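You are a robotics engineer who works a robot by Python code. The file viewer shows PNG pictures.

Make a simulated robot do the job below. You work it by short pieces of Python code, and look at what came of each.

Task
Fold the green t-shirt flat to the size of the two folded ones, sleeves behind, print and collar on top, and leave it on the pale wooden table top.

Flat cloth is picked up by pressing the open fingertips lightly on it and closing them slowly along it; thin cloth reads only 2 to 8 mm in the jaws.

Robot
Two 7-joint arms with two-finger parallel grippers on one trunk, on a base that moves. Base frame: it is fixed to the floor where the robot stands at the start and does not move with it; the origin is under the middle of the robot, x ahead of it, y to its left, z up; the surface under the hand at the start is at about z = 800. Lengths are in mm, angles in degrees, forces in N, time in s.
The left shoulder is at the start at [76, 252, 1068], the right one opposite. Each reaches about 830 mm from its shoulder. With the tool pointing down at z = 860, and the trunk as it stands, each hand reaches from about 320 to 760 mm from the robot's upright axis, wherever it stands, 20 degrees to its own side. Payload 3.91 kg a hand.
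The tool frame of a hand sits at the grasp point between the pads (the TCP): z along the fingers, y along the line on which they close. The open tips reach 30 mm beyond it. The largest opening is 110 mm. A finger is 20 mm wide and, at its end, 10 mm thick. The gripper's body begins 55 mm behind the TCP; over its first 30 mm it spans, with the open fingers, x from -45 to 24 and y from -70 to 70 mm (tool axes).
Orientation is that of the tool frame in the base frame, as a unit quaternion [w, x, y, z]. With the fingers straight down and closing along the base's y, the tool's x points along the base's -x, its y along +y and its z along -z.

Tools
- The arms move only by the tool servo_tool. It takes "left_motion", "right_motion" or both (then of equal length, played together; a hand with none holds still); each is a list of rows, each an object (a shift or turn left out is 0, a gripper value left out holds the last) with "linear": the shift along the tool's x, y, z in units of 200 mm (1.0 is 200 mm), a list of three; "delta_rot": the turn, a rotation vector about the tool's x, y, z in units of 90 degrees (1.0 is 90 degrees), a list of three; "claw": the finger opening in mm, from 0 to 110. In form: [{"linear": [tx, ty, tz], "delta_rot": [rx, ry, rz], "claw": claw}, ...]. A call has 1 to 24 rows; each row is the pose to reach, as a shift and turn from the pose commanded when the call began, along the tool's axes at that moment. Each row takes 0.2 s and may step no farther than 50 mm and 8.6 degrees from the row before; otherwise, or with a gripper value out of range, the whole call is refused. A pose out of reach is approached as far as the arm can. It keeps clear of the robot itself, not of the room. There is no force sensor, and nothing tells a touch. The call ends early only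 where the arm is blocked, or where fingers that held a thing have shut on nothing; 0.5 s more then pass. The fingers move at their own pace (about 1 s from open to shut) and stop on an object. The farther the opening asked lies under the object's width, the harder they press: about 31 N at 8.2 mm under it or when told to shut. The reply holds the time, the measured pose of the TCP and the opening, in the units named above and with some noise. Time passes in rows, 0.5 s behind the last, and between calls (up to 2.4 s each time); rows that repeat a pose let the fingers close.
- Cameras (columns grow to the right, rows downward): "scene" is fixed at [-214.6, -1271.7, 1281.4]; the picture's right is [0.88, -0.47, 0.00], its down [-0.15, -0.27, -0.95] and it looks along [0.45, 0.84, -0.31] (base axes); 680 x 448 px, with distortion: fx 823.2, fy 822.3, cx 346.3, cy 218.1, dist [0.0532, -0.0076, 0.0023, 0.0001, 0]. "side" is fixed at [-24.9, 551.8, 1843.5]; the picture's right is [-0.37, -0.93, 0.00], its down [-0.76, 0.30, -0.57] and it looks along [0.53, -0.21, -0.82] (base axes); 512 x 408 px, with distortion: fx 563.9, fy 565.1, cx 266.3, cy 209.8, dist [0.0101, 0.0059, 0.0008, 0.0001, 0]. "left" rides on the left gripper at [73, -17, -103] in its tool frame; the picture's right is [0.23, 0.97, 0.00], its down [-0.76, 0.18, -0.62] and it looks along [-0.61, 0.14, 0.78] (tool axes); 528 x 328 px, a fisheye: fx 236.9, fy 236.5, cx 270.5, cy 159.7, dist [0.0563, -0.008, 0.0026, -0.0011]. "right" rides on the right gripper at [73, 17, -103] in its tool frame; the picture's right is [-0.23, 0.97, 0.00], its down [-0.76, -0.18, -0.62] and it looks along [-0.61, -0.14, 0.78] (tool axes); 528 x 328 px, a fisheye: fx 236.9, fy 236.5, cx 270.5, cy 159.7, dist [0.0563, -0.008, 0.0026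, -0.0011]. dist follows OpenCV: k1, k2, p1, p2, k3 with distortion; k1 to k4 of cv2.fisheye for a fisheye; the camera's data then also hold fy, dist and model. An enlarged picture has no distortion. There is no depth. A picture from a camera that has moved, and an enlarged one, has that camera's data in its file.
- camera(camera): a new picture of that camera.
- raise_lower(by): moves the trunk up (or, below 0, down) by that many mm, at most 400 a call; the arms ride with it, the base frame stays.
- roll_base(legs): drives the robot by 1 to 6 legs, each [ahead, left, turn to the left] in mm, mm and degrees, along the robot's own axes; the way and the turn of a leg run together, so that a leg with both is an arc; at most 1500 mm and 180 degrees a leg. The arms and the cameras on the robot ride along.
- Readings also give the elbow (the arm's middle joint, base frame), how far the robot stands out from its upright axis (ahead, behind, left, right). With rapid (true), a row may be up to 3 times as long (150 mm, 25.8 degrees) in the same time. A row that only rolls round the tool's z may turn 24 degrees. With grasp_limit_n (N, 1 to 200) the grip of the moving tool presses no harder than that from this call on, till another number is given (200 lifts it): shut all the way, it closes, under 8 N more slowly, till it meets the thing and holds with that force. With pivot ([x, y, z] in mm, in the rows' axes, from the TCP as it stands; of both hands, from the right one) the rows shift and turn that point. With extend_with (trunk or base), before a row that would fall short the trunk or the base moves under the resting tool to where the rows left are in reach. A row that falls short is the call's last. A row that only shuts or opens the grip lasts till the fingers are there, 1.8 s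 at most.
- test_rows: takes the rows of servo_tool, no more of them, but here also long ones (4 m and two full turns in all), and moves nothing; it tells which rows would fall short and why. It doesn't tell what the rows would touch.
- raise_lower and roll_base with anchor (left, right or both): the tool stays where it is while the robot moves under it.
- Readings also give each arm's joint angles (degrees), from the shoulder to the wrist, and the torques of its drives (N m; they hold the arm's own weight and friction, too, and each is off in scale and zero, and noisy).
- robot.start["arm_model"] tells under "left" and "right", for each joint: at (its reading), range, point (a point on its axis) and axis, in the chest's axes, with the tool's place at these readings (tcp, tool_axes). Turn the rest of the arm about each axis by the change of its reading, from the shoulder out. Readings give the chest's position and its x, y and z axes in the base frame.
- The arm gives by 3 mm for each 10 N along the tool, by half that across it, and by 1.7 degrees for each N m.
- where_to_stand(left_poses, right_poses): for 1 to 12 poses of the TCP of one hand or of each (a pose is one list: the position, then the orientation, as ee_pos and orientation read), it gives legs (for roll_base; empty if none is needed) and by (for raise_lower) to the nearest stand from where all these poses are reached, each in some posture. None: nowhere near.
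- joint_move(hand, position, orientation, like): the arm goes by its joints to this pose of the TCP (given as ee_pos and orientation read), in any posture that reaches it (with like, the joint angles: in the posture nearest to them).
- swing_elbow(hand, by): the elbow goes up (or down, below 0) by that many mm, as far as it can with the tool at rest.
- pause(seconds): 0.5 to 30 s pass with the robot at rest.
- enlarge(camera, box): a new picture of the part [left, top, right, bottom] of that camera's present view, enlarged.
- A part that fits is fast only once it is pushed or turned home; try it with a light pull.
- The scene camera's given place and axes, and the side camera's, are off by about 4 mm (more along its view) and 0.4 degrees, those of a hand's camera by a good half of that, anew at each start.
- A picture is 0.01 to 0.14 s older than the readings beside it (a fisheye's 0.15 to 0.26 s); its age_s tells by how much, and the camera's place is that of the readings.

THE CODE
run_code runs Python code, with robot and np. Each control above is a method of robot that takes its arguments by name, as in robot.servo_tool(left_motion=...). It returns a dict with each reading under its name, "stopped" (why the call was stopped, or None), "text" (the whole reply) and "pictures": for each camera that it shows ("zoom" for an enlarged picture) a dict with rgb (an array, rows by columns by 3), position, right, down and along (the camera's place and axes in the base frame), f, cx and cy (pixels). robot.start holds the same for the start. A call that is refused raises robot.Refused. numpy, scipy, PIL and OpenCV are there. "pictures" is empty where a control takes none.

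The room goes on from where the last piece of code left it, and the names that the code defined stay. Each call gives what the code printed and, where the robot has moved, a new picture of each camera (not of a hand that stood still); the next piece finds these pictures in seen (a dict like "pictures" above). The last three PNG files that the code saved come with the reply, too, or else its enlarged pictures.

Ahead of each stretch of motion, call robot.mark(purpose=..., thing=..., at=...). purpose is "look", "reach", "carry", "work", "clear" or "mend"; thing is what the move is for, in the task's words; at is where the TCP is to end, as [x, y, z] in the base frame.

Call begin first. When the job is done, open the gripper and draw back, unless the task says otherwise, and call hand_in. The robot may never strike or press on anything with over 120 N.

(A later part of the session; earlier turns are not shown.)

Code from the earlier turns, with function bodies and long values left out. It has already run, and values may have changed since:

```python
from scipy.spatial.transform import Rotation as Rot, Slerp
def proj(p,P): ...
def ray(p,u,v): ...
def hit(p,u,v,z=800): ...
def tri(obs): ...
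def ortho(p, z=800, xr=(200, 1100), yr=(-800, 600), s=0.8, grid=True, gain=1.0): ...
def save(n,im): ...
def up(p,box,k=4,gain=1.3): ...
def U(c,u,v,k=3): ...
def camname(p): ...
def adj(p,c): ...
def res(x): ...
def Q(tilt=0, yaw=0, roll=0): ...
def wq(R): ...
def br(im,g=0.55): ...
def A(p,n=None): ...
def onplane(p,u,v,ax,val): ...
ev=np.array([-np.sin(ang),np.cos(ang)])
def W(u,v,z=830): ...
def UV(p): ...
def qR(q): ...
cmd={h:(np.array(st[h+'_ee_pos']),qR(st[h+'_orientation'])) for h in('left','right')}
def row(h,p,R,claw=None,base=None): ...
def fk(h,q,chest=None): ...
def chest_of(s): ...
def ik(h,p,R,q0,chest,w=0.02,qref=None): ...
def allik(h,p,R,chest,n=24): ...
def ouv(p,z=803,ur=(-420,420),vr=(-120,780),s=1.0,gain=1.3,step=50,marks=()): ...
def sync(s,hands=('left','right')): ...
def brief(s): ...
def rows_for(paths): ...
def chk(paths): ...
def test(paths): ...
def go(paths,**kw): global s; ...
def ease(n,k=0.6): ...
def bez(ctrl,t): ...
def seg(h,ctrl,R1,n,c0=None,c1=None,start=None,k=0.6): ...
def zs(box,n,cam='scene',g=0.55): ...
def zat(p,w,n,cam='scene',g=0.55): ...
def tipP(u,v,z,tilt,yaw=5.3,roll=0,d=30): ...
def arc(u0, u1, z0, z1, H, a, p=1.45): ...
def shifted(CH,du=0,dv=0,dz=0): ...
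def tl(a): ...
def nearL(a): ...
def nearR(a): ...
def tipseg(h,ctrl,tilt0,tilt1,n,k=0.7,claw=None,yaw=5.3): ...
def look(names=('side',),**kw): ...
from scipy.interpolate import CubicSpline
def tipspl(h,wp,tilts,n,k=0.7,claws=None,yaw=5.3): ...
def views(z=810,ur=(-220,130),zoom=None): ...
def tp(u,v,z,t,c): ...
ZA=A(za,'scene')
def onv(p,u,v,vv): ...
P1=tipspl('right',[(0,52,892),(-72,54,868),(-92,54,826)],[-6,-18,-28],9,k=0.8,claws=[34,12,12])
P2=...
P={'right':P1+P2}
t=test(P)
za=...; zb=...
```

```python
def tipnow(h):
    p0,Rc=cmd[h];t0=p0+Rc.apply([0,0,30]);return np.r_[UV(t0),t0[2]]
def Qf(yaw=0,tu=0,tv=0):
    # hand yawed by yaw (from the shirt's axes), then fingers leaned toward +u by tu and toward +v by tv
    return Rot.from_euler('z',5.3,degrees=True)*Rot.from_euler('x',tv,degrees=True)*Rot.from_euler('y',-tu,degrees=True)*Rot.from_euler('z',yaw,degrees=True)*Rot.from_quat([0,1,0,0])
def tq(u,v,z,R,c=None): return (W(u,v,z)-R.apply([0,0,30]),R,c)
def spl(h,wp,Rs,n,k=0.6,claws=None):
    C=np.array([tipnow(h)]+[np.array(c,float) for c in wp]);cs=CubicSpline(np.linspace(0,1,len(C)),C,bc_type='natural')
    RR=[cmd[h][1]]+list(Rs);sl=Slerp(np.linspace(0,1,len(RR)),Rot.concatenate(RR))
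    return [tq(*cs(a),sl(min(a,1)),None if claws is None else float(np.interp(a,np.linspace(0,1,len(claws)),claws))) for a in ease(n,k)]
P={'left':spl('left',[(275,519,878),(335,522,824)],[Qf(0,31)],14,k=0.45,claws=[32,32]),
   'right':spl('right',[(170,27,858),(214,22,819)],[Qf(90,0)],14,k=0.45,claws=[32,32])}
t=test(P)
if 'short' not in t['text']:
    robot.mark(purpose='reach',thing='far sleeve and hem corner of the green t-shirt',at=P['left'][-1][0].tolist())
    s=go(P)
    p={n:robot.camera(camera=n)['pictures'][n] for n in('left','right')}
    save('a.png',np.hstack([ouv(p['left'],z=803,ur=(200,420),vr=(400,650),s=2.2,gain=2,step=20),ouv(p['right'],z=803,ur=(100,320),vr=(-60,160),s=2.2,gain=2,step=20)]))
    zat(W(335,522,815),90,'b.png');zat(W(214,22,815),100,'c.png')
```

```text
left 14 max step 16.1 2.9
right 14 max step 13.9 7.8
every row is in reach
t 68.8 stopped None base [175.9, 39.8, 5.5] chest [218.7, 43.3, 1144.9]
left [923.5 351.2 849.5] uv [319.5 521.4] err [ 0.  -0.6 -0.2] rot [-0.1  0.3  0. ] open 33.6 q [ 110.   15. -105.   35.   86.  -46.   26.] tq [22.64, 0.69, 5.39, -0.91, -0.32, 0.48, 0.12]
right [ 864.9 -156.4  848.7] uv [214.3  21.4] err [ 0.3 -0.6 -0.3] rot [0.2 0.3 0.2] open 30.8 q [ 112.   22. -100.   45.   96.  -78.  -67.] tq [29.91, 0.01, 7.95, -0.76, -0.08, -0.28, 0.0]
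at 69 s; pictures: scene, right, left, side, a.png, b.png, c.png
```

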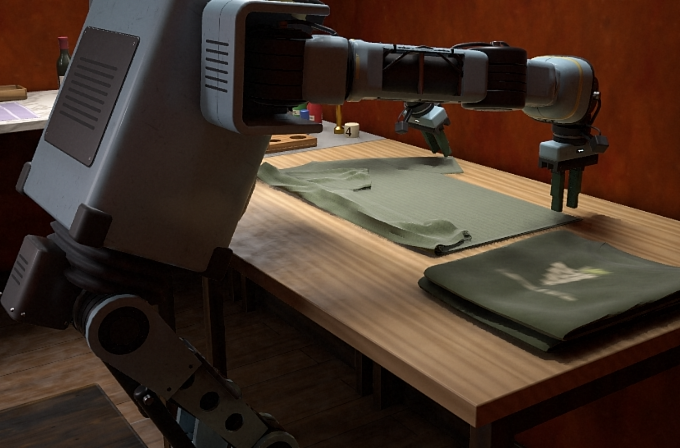

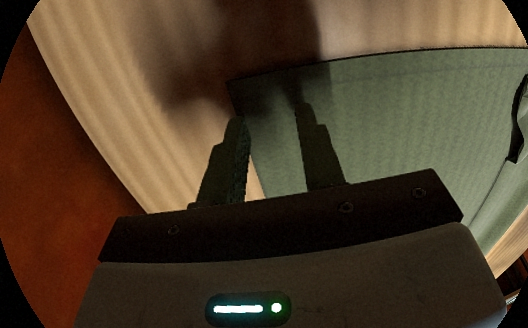

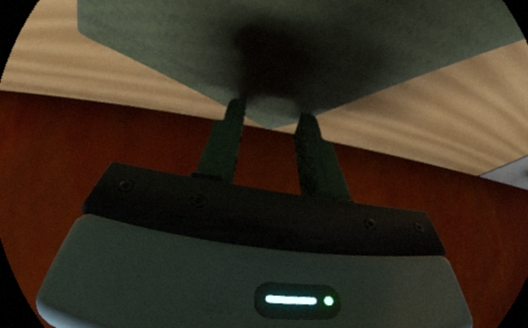

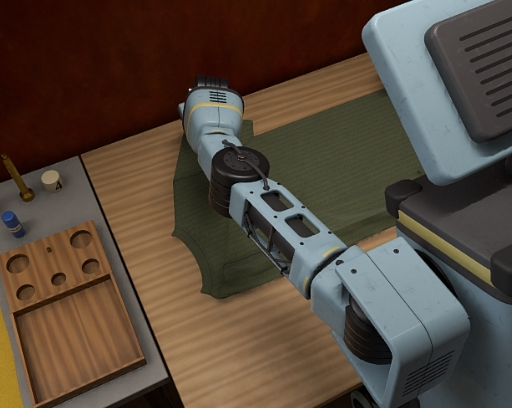

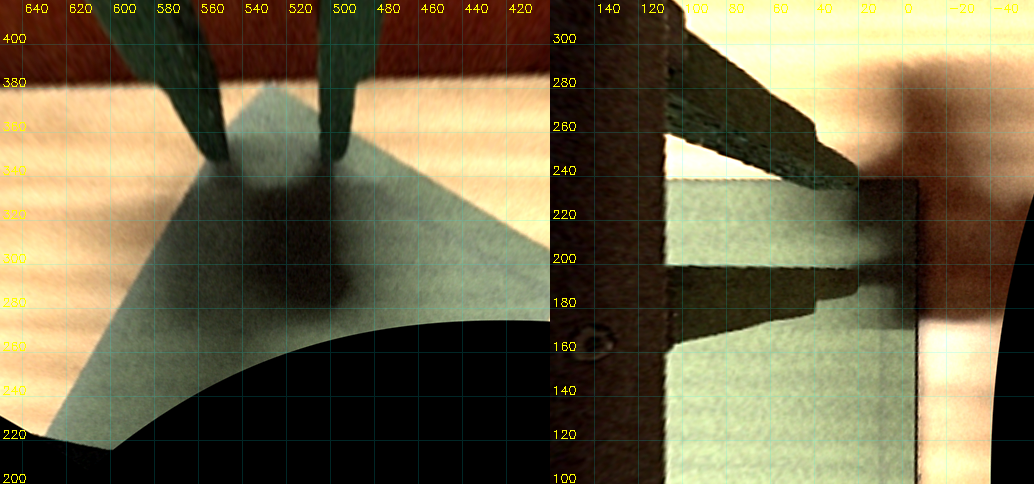

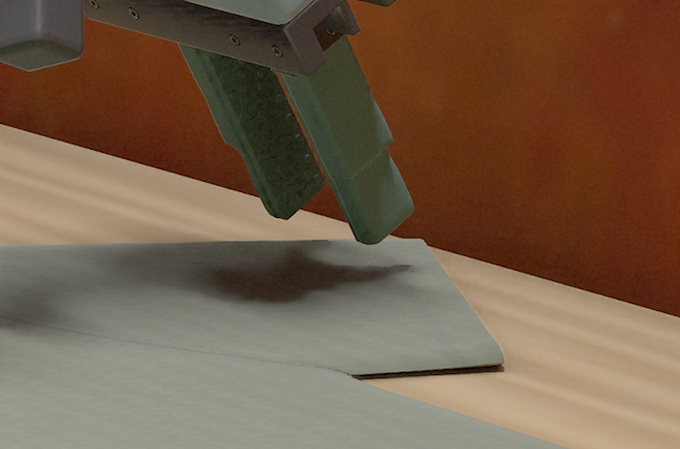

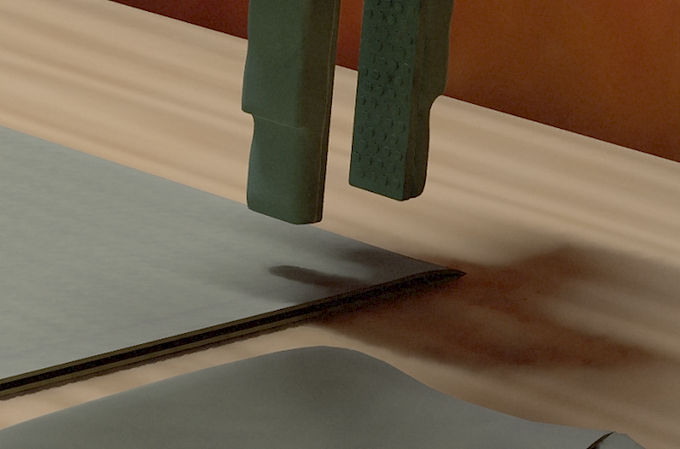

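```python
P={'left':spl('left',[(338,524,806.5)],[Qf(0,31)],4,k=1),'right':spl('right',[(212,18,800.5)],[Qf(90,0)],4,k=1)}
robot.mark(purpose='reach',thing='far sleeve and hem corner of the green t-shirt',at=P['left'][-1][0].tolist())
s=go(P);zat(W(335,522,815),90,'b.png');zat(W(214,22,815),100,'c.png');
```

```text
t 70.0 stopped None base [175.8, 39.8, 5.5] chest [217.3, 43.1, 1145.1]
left [926.5 353.8 836.6] uv [322.8 523.7] err [ 0.2 -0.3  4.4] rot [-0.2 -0.   0.1] open 30.8 q [ 107.   12. -103.   29.   88.  -45.   22.] tq [17.81, 0.46, 3.08, -0.3, -0.2, -0.11, 0.06]
right [ 862.8 -160.1  831.5] uv [211.9  17.9] err [-0.1 -0.1  1. ] rot [ 0.1  0.1 -0. ] open 30.8 q [ 110.   22. -100.   44.   95.  -76.  -68.] tq [28.57, -0.18, 7.33, -0.11, -0.05, -0.45, -0.02]
at 70 s; pictures: scene, right, left, side, b.png, c.png
```

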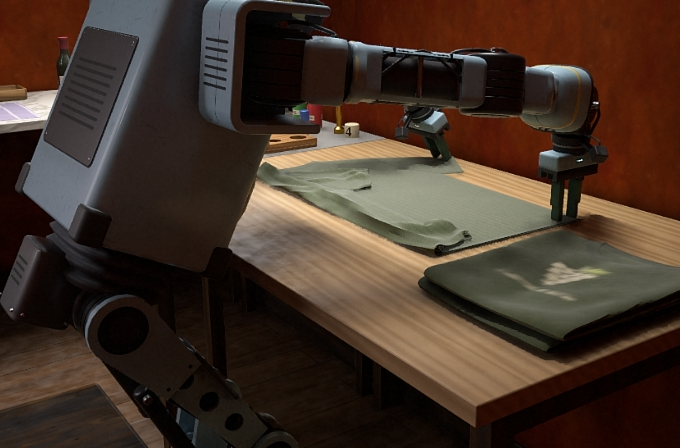

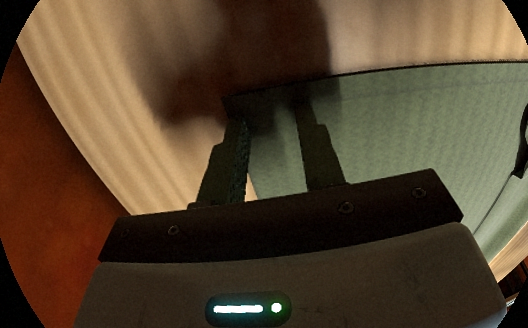

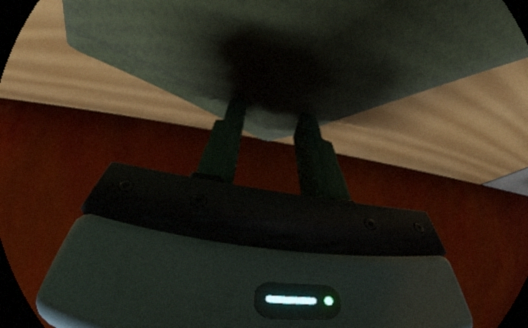

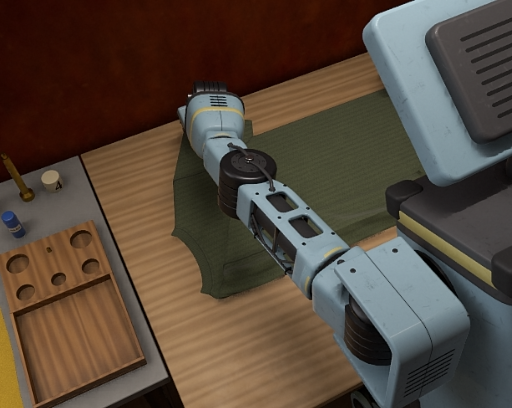

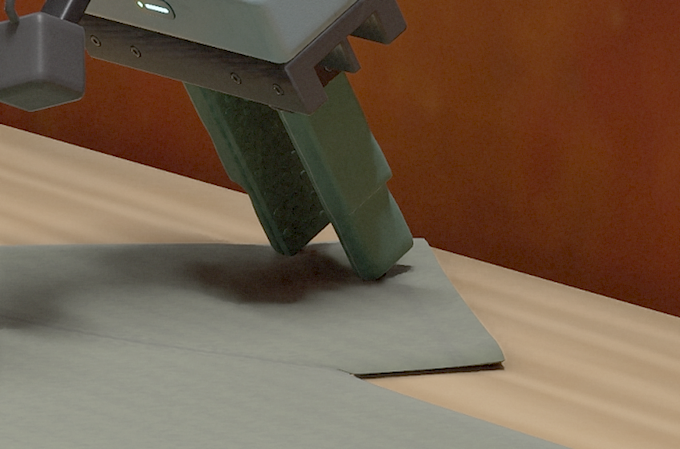

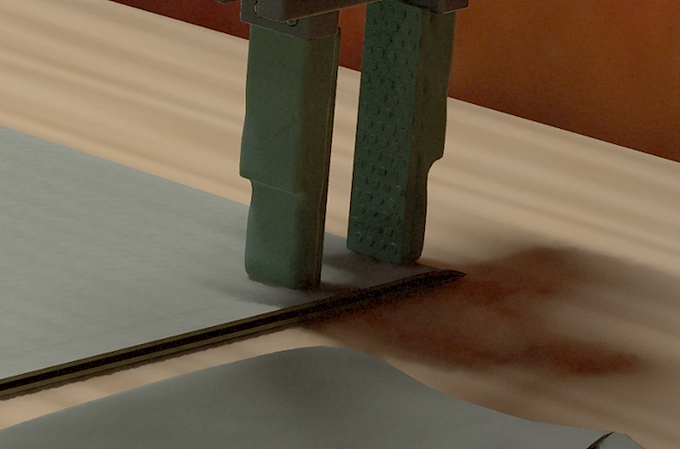

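```python
cl=[31,27,23,19,15,11,6,0,0,0]
P={'left':[tq(338,524+0.75*(31-max(c,5))/2,807.3,Qf(0,31),c) for c in cl],'right':[tq(212-(31-max(c,5))/2,18,798.6,Qf(90,0),c) for c in cl]}
robot.mark(purpose='work',thing='pinch the far side of the green t-shirt',at=P['left'][-1][0].tolist())
s=go(P);zat(W(335,522,815),90,'b.png');zat(W(214,22,815),100,'c.png');
```

```text
t 72.7 stopped None base [175.9, 39.8, 5.5] chest [217.5, 43.1, 1145.0]
left [925.3 362.1 836.6] uv [322.3 532.1] err [-0.1 -1.7  3.6] rot [-0.4 -0.4 -0.3] open 2.8 q [ 107.   14. -102.   30.   88.  -45.   21.] tq [17.82, 1.42, 3.54, -1.61, -0.36, -0.15, 0.02]
right [ 850.3 -160.8  831.2] uv [199.3  18.4] err [0.3 0.4 2.6] rot [-0.2 -0.1  0.2] open 3.8 q [ 110.   25. -100.   51.   94.  -76.  -64.] tq [25.32, 0.78, 7.07, -0.82, -0.2, -0.47, 0.02]
at 73 s; pictures: scene, right, left, side, b.png, c.png
```

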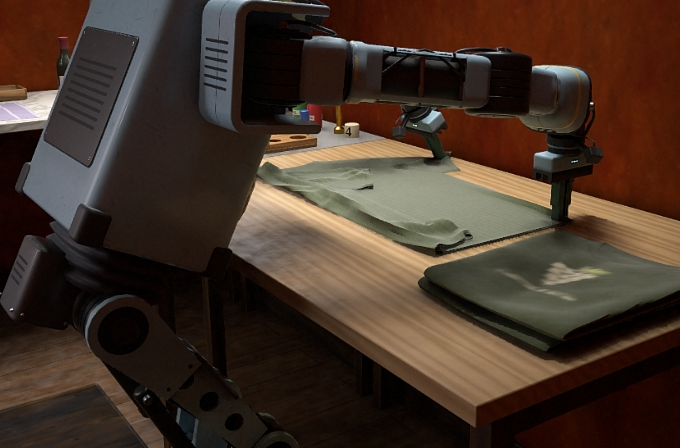

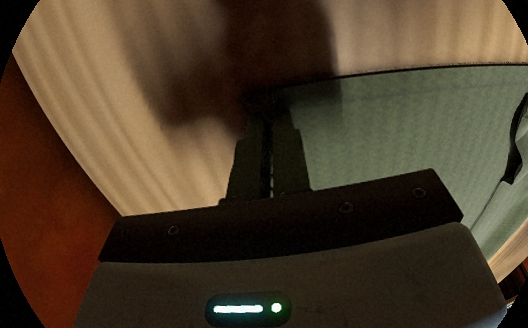

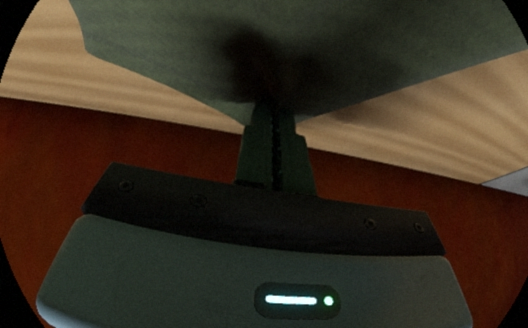

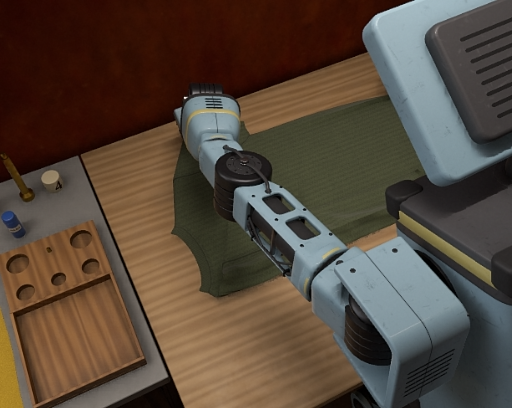

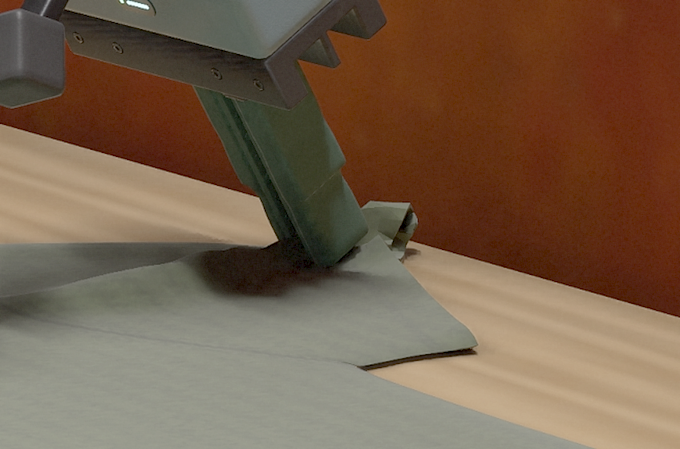

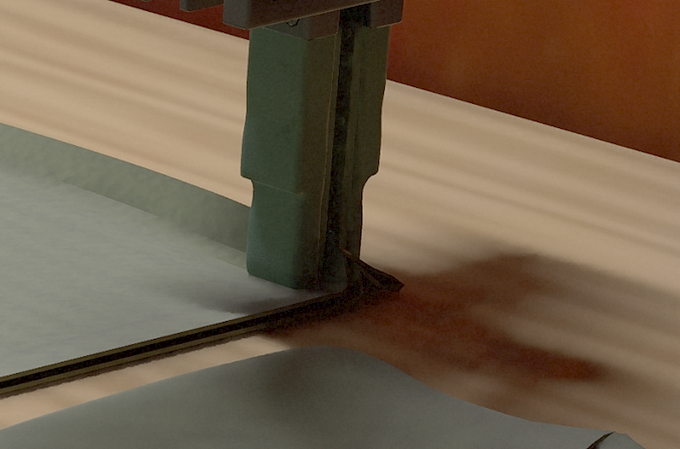

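```python
P={'left':spl('left',[(296,532,853),(240,530,908),(172,528,952),(110,527,915),(42,526,838)],[Qf(0,36),Qf(0,42),Qf(0,48)],22,k=0.5),
   'right':spl('right',[(191,20,819),(173,22,839),(149,24,852),(128,25,845),(110,24,830)],[Qf(90,8),Qf(90,22),Qf(90,36)],22,k=0.5)}
t=test(P)
if 'short' not in t['text']:
    robot.mark(purpose='work',thing='fold the far side and sleeve of the green t-shirt',at=P['left'][-1][0].tolist())
    s=go(P);views(ur=(-160,260),zoom=(W(60,300,820),300))
```

```text
left 22 max step 25.2 1.0
right 22 max step 9.1 2.4
every row is in reach
t 77.6 stopped None base [175.9, 39.8, 5.5] chest [218.5, 43.6, 1145.7]
left [624.3 328.4 858.3] uv [ 19.5 526.3] err [-0.2  0.3  0.2] rot [0.1 0.3 0. ] open 2.8 q [ 117.   56. -123.  133.   14.  -68.  103.] tq [11.34, -0.56, 7.55, 1.72, -0.6, -0.15, 0.04]
right [ 743.6 -165.2  854.2] uv [92.7 23.8] err [ 0.3 -0.1 -0.1] rot [0.1 0.2 0.2] open 3.8 q [ 113.   54. -109.  115.   41.  -60.  -10.] tq [21.19, 0.43, 12.09, 1.02, -0.41, -0.11, -0.07]
at 78 s; pictures: scene, right, left, side, a.png, b.png, c.png
```

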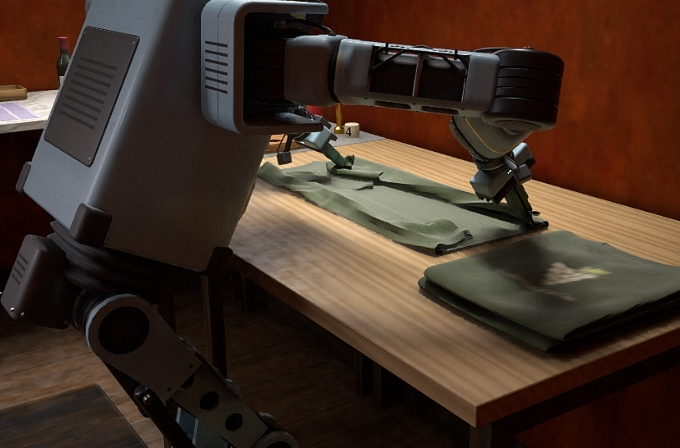

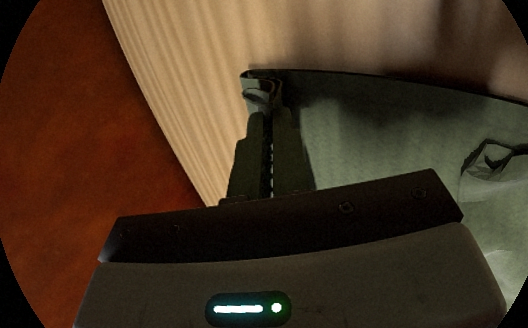

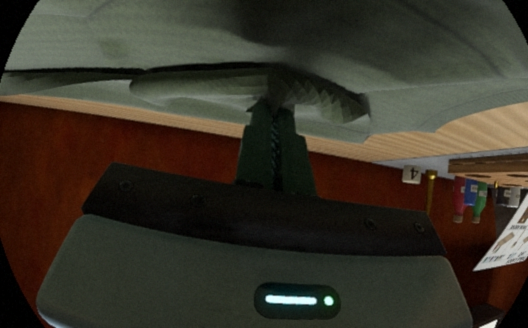

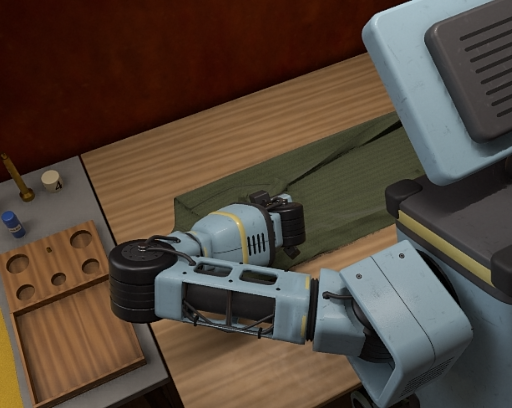

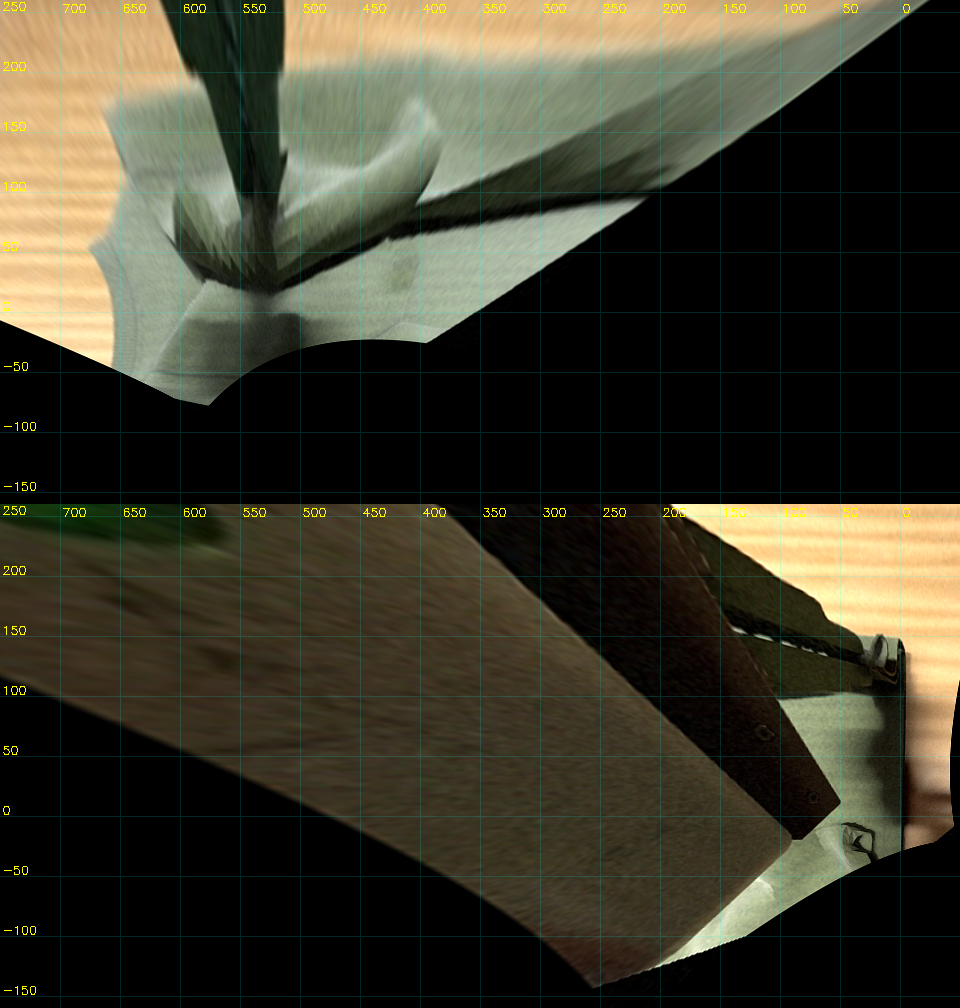

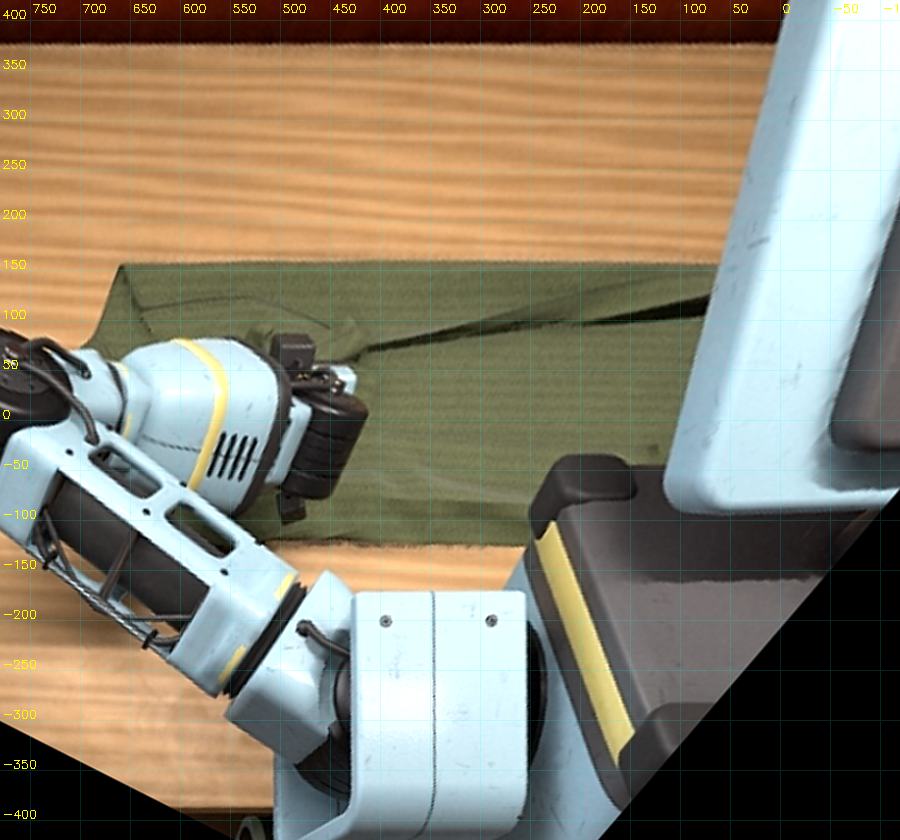

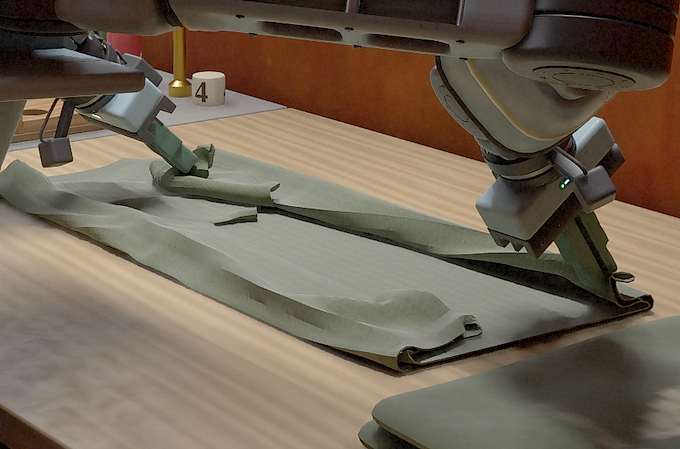

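```python
L=[(36,526,835,47,0),(29,526,832,46,0),(27,526,831,45,0),(27,526,831,45,12),(18,526,828,43,12),(4,526,826,39,12),(-12,526,825,34,12),(-28,526,824,29,12),(-44,526,823,23,12),(-58,526,824,17,16),(-68,528,836,11,28),(-70,534,862,5,42),(-62,542,892,0,56),(-54,548,910,-2,60)]
Rr=[(104,24,828,38,0),(97,24,826,40,0),(95,24,825,41,0),(95,24,825,41,12),(88,24,823,41,12),(78,24,821,40,12),(66,24,820,38,12),(54,24,819,35,12),(41,24,819,31,12),(28,24,823,26,16),(14,26,838,19,28),(2,34,864,12,42),(-6,48,894,5,56),(-10,58,912,1,60)]
P={'left':[tq(u,v,z,Qf(0,t),c) for u,v,z,t,c in L],'right':[tq(u,v,z,Qf(90,t),c) for u,v,z,t,c in Rr]}
t=test(P)
if 'short' not in t['text']:
    robot.mark(purpose='clear',thing='far side of the green t-shirt',at=P['left'][-1][0].tolist())
    s=go(P);views(ur=(-160,260),zoom=(W(20,300,815),300))
```

```text
left 14 max step 32.9 6.0
right 14 max step 33.9 7.0
every row is in reach
t 81.5 stopped None base [175.9, 39.8, 5.5] chest [218.3, 43.4, 1146.0]
left [549.8 342.8 940.4] uv [-53.3 547.6] err [-0.4 -0.5  0.4] rot [-0.   0.1 -0.1] open 59.8 q [ 139.   58. -118.  125.   97.  -77.   63.] tq [12.11, -3.91, 8.32, -0.3, -0.14, 0.02, 0.03]
right [ 638.1 -141.1  942.2] uv [-10.1  57.6] err [ 0.4 -0.4  0.2] rot [ 0.3  0.  -0. ] open 59.8 q [ 127.   51. -103.  118.   92.  -82.  -23.] tq [19.36, -0.99, 11.84, -0.59, -0.15, -0.1, -0.03]
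at 82 s; pictures: scene, right, left, side, a.png, b.png, c.png
```

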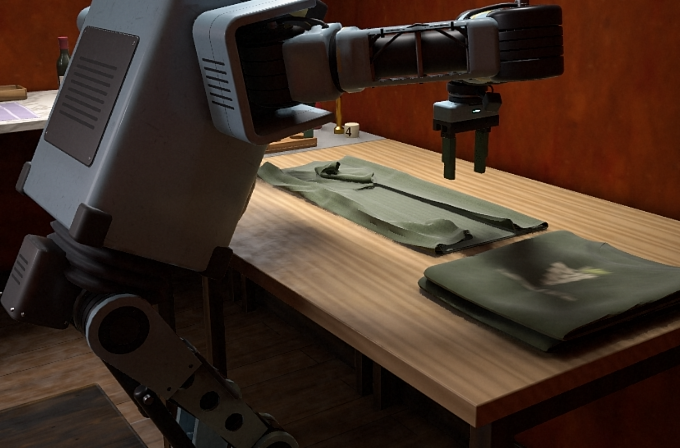

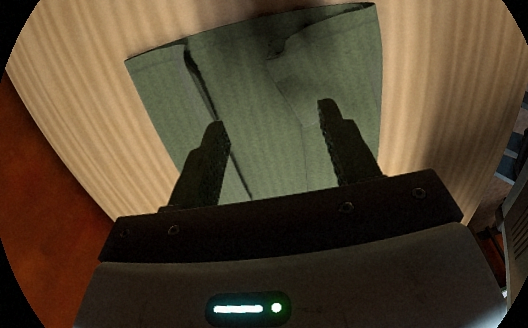

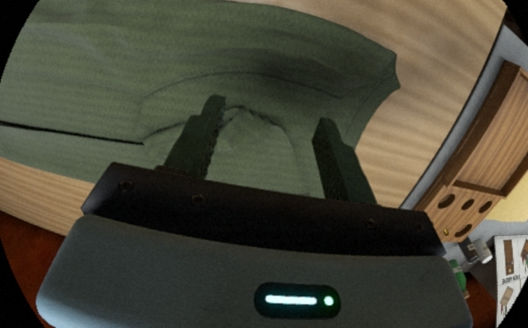

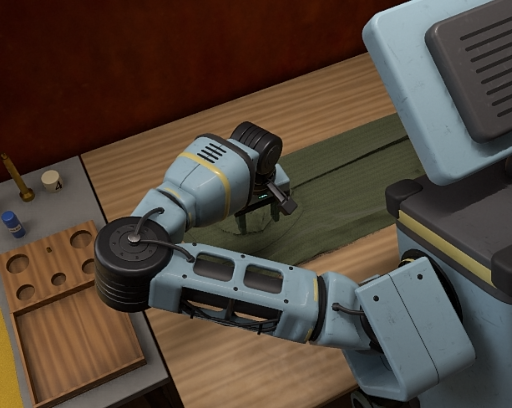

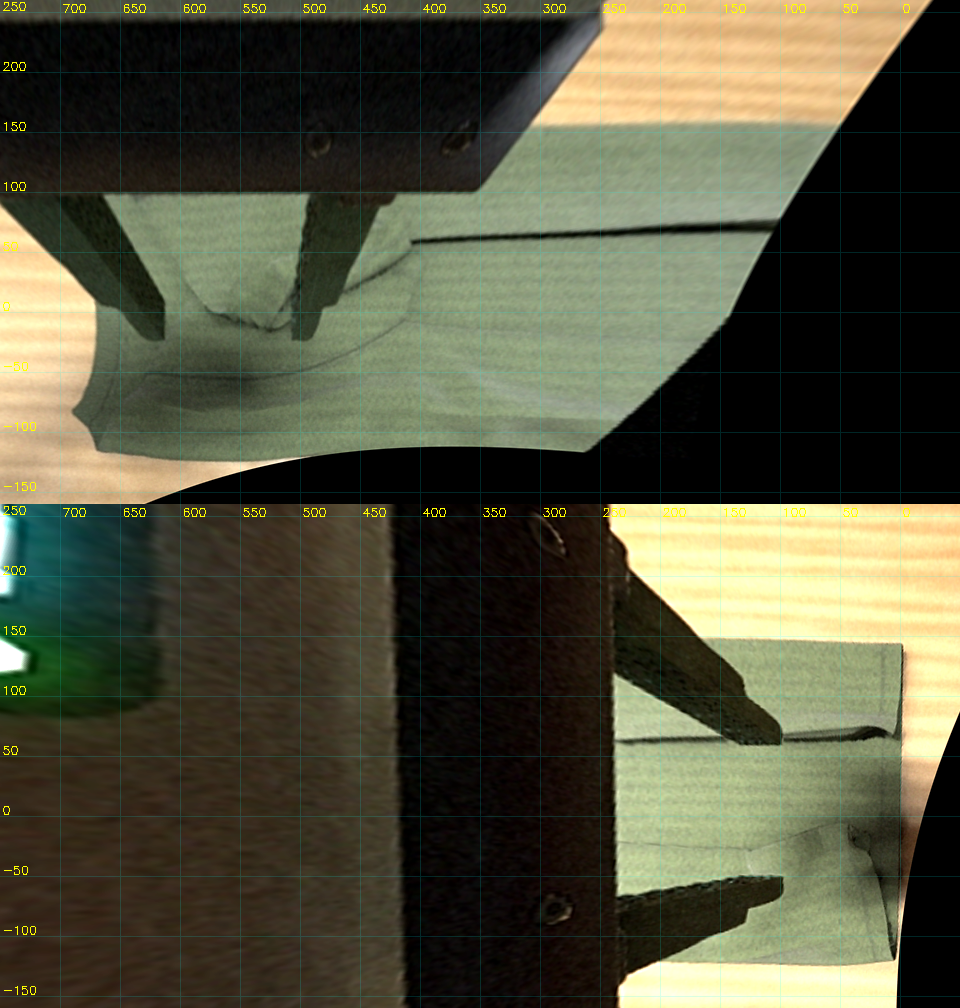

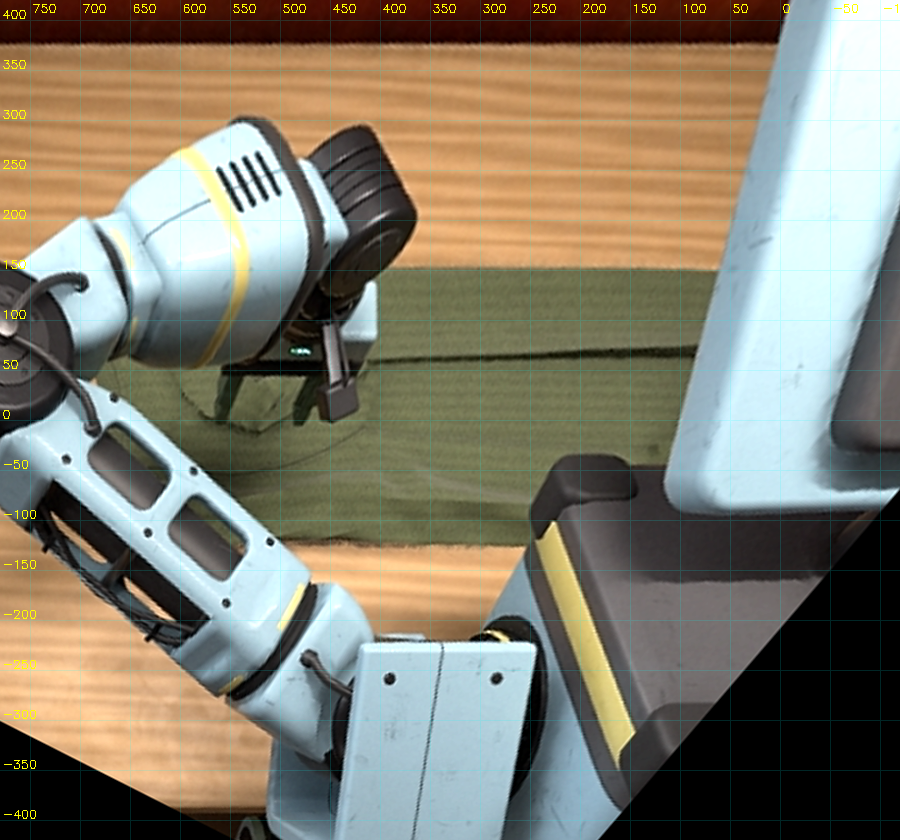

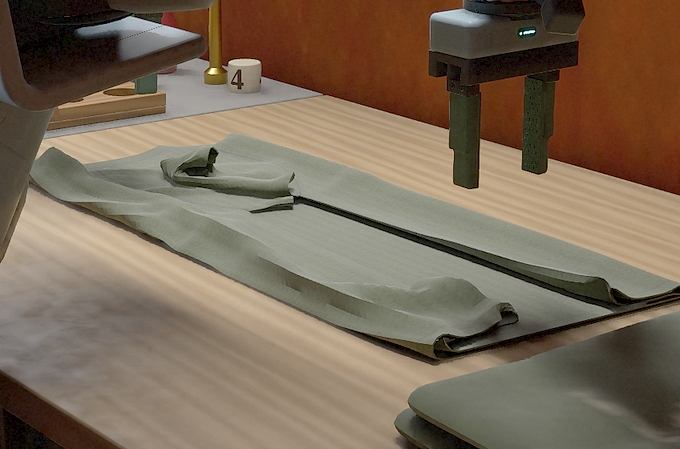

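```python
za=zat(W(40,520,825),90,'a.png')
zb=zat(W(-20,520,825),110,'b.png',cam='side')
zc=robot.enlarge(camera='left',box=[150,50,400,200])['pictures']['zoom'];save('c.png',br(zc['rgb'],0.6))
```

```text
at 82 s; pictures: a.png, b.png, c.png
```

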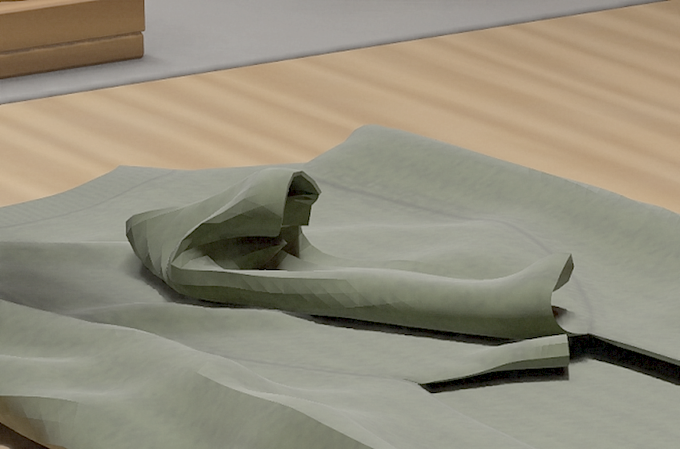

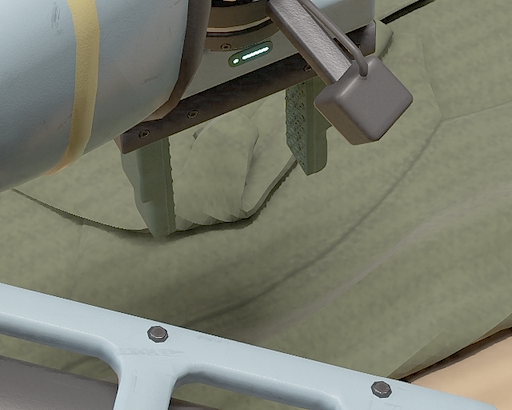

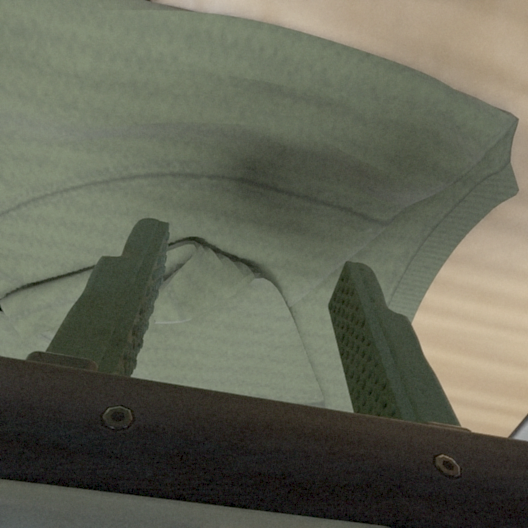

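```python
zd=zat(W(90,30,815),100,'a.png');ze=zat(W(-70,650,825),90,'b.png')
```

```text
at 82 s; pictures: a.png, b.png
```

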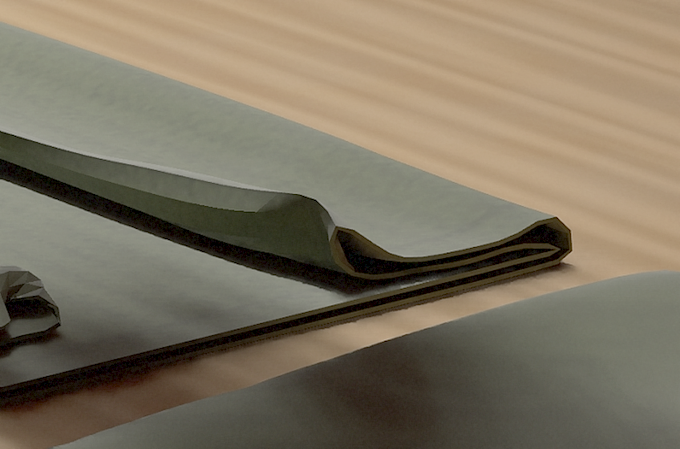

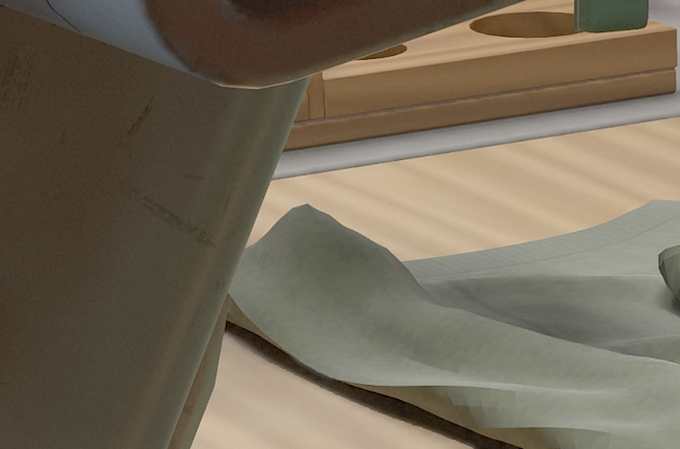

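```python
ZA=A(za,'scene')
X,e=tri([(ZA,312,180),(zc,172,322)]);print('tip',UV(X).round(),X[2].round(),np.round(e,1))
X,e=tri([(ZA,170,268),(zc,185,240)]);print('nose',UV(X).round(),X[2].round(),np.round(e,1))
for nm,px,vs in(('low corner',(572,256),(400,415,430)),('roll mid',(400,272),(460,480)),('pit',(590,336),(417,))):
    print(nm,[onv(ZA,*px,v) for v in vs])
ZE=A(ze,'scene');print('shoulder bump',[onv(ZE,305,205,v) for v in(630,650,670)])
print('base',UV(np.array(s['robot x, y, heading'][:2])))
def pose(u,v,z,R): p,R,_=tq(u,v,z,R);return list(p)+wq(R)
def stand(L,R_):
    w=robot.where_to_stand(left_poses=L,right_poses=R_);return w['legs'],w['by']
print('start',stand([pose(125,650,803,Qf())],[pose(-105,650,803,Qf())]))
print('start2',stand([pose(125,750,803,Qf())],[pose(-105,750,803,Qf())]))
print('start3',stand([pose(125,850,803,Qf())],[pose(-105,850,803,Qf())]))
print('end',stand([pose(125,20,830,Qf())],[pose(-105,20,830,Qf())]))
print('end2',stand([pose(125,-40,830,Qf(0,0,35))],[pose(-105,-40,830,Qf(0,0,35))]))
print('end3',stand([pose(125,-140,830,Qf(0,0,35))],[pose(-105,-140,830,Qf(0,0,35))]))
```

```text
tip [ 26. 518.] 840.0 [2.2 2.2]
nose [-21. 519.] 822.0 [1. 1.]
low corner [array([ 39., 400., 841.]), array([ 49., 415., 836.]), array([ 60., 430., 831.])]
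roll mid [array([ 20., 460., 826.]), array([ 34., 480., 820.])]
pit [array([ 57., 417., 811.])]
shoulder bump [array([-95., 630., 840.]), array([-84., 650., 834.]), array([-73., 670., 829.])]
base [-453.63857545  280.40166344]
start ([[-75.0, 225.0, 0.0]], -200.0)
start2 ([[75.0, 825.0, 0.0], [0.0, 0.0, -60.0]], 0.0)
start3 ([[75.0, 825.0, 0.0], [0.0, 0.0, -60.0]], 0.0)
end ([[-75.0, -150.0, 0.0], [0.0, 0.0, -30.0]], -100.0)
end2 (None, None)
end3 (None, None)
at 82 s; pictures: scene, side
```

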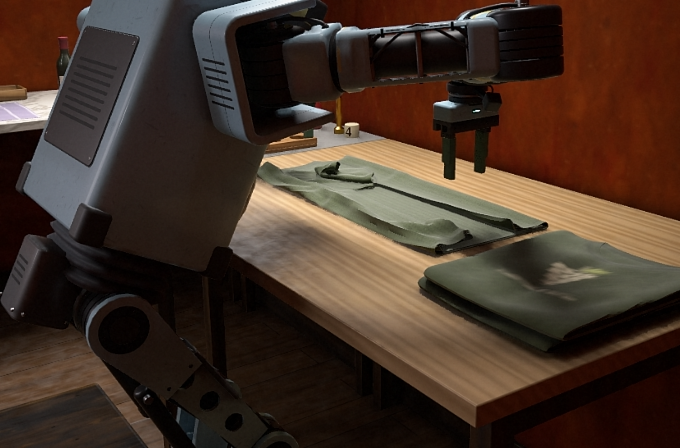

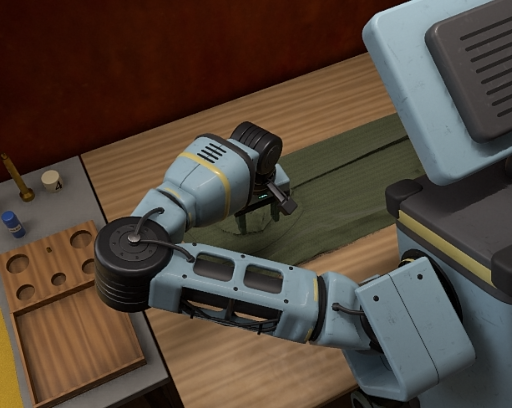

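```python
P1=spl('left',[(20,515,895),(68,494,866),(66,492,829)],[Qf(0,15),Qf(0,27)],9,k=0.8,claws=[60,36,36])
L=[(56,492,826,27,36),(42,493,826,27,36),(26,494,826,26,36),(10,495,826,24,36),(-8,496,825,22,36),(-26,498,824,19,36),(-44,500,823,15,36),(-62,502,823,11,36),(-78,504,825,7,36),(-88,508,840,3,36),(-84,518,868,0,44),(-70,530,892,0,52),(-58,538,902,0,56)]
P={'left':P1+[tq(u,v,z,Qf(0,t),c) for u,v,z,t,c in L]}
t=test(P)
if 'short' not in t['text']:
    robot.mark(purpose='mend',thing='rolled sleeve end of the green t-shirt',at=P['left'][-1][0].tolist())
    s=go(P);za=zat(W(0,520,825),130,'a.png');zb=zat(W(-20,520,825),160,'b.png',cam='side')
```

```text
left 22 max step 31.2 5.0
every row is in reach
t 86.4 stopped None base [175.9, 39.8, 5.5] chest [218.5, 43.7, 1145.4]
left [546.  333.3 932.5] uv [-58.  538.5] err [-0.1  0.5  0.5] rot [-0.1  0.2 -0.1] open 55.6 q [ 139.   58. -118.  128.   94.  -75.   66.] tq [11.76, -3.65, 7.96, -0.79, -0.11, 0.06, 0.03]
right [ 637.8 -140.8  941.8] uv [-10.4  57.9] err [ 0.1 -0.1 -0.2] rot [ 0.3  0.  -0. ] open 59.8 q [ 127.   51. -103.  118.   92.  -82.  -23.] tq [20.19, -1.92, 11.81, -0.53, -0.07, -0.22, 0.0]
at 86 s; pictures: scene, left, side, a.png, b.png
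```

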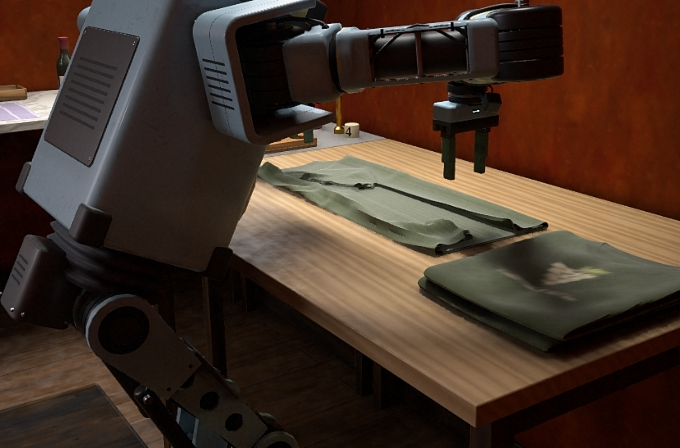

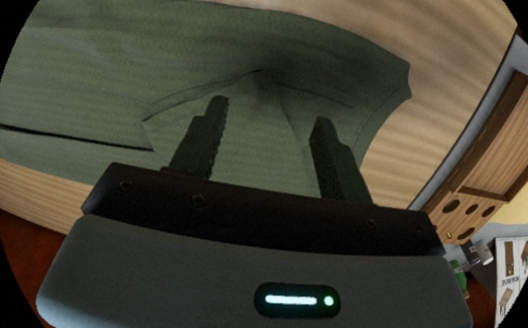

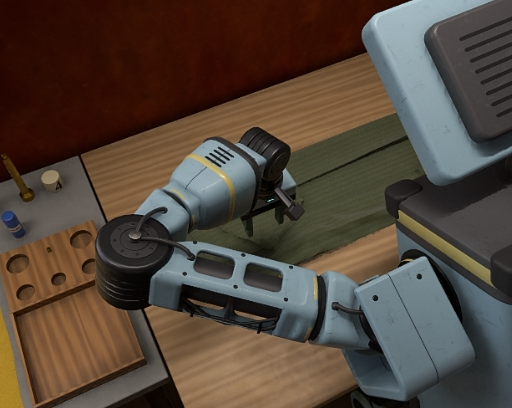

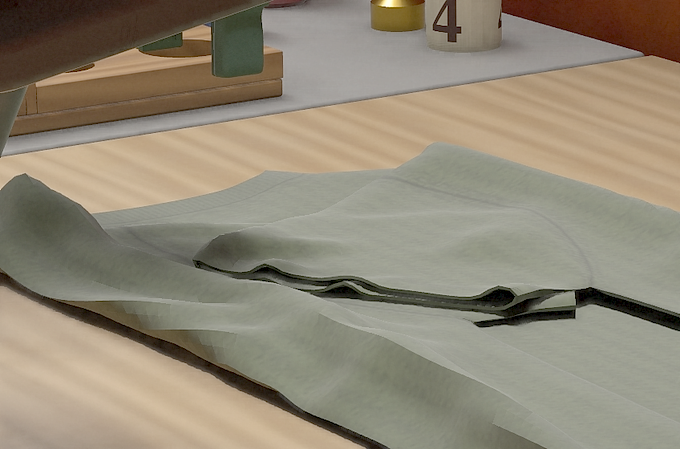

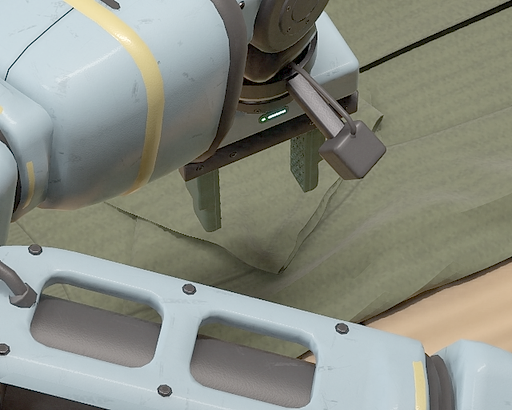

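```python
S6={n:robot.camera(camera=n)['pictures'][n] for n in('left','side')}
b0=UV(np.array(s['robot x, y, heading'][:2]))
def probe(du,dv):
    u,v=b0+[du,dv]
    L=[pose(u+650,v+252,830,Qf()),pose(u+350,v+760,830,Qf()),pose(u+345,v+252,830,Qf())]
    R_=[pose(u+650,v-252,830,Qf()),pose(u+350,v-760,830,Qf()),pose(u+345,v-252,830,Qf())]
    return stand(L,R_)
for du in (0,-75):
    for dv in (0,150,225,300,-150,-225,-300):
        print(du,dv,probe(du,dv))
save('a.png',ouv(S6['left'],z=810,ur=(-170,200),vr=(380,740),s=2.2,gain=1.8,step=20))
```

```text
0 0 ([], -200.0)
0 150 ([[0.0, 150.0, 0.0]], -100.0)
0 225 (None, None)
0 300 (None, None)
0 -150 ([[0.0, -150.0, 0.0]], -100.0)
0 -225 (None, None)
0 -300 (None, None)
-75 0 ([], -300.0)
-75 150 ([[-75.0, 150.0, 0.0]], -200.0)
-75 225 ([[-75.0, 225.0, 0.0]], -200.0)
-75 300 (None, None)
-75 -150 ([[0.0, -150.0, 0.0]], 100.0)
-75 -225 ([[0.0, -225.0, 0.0]], 100.0)
-75 -300 ([[0.0, -300.0, 0.0]], 100.0)
at 86 s; pictures: scene, side, a.png
```

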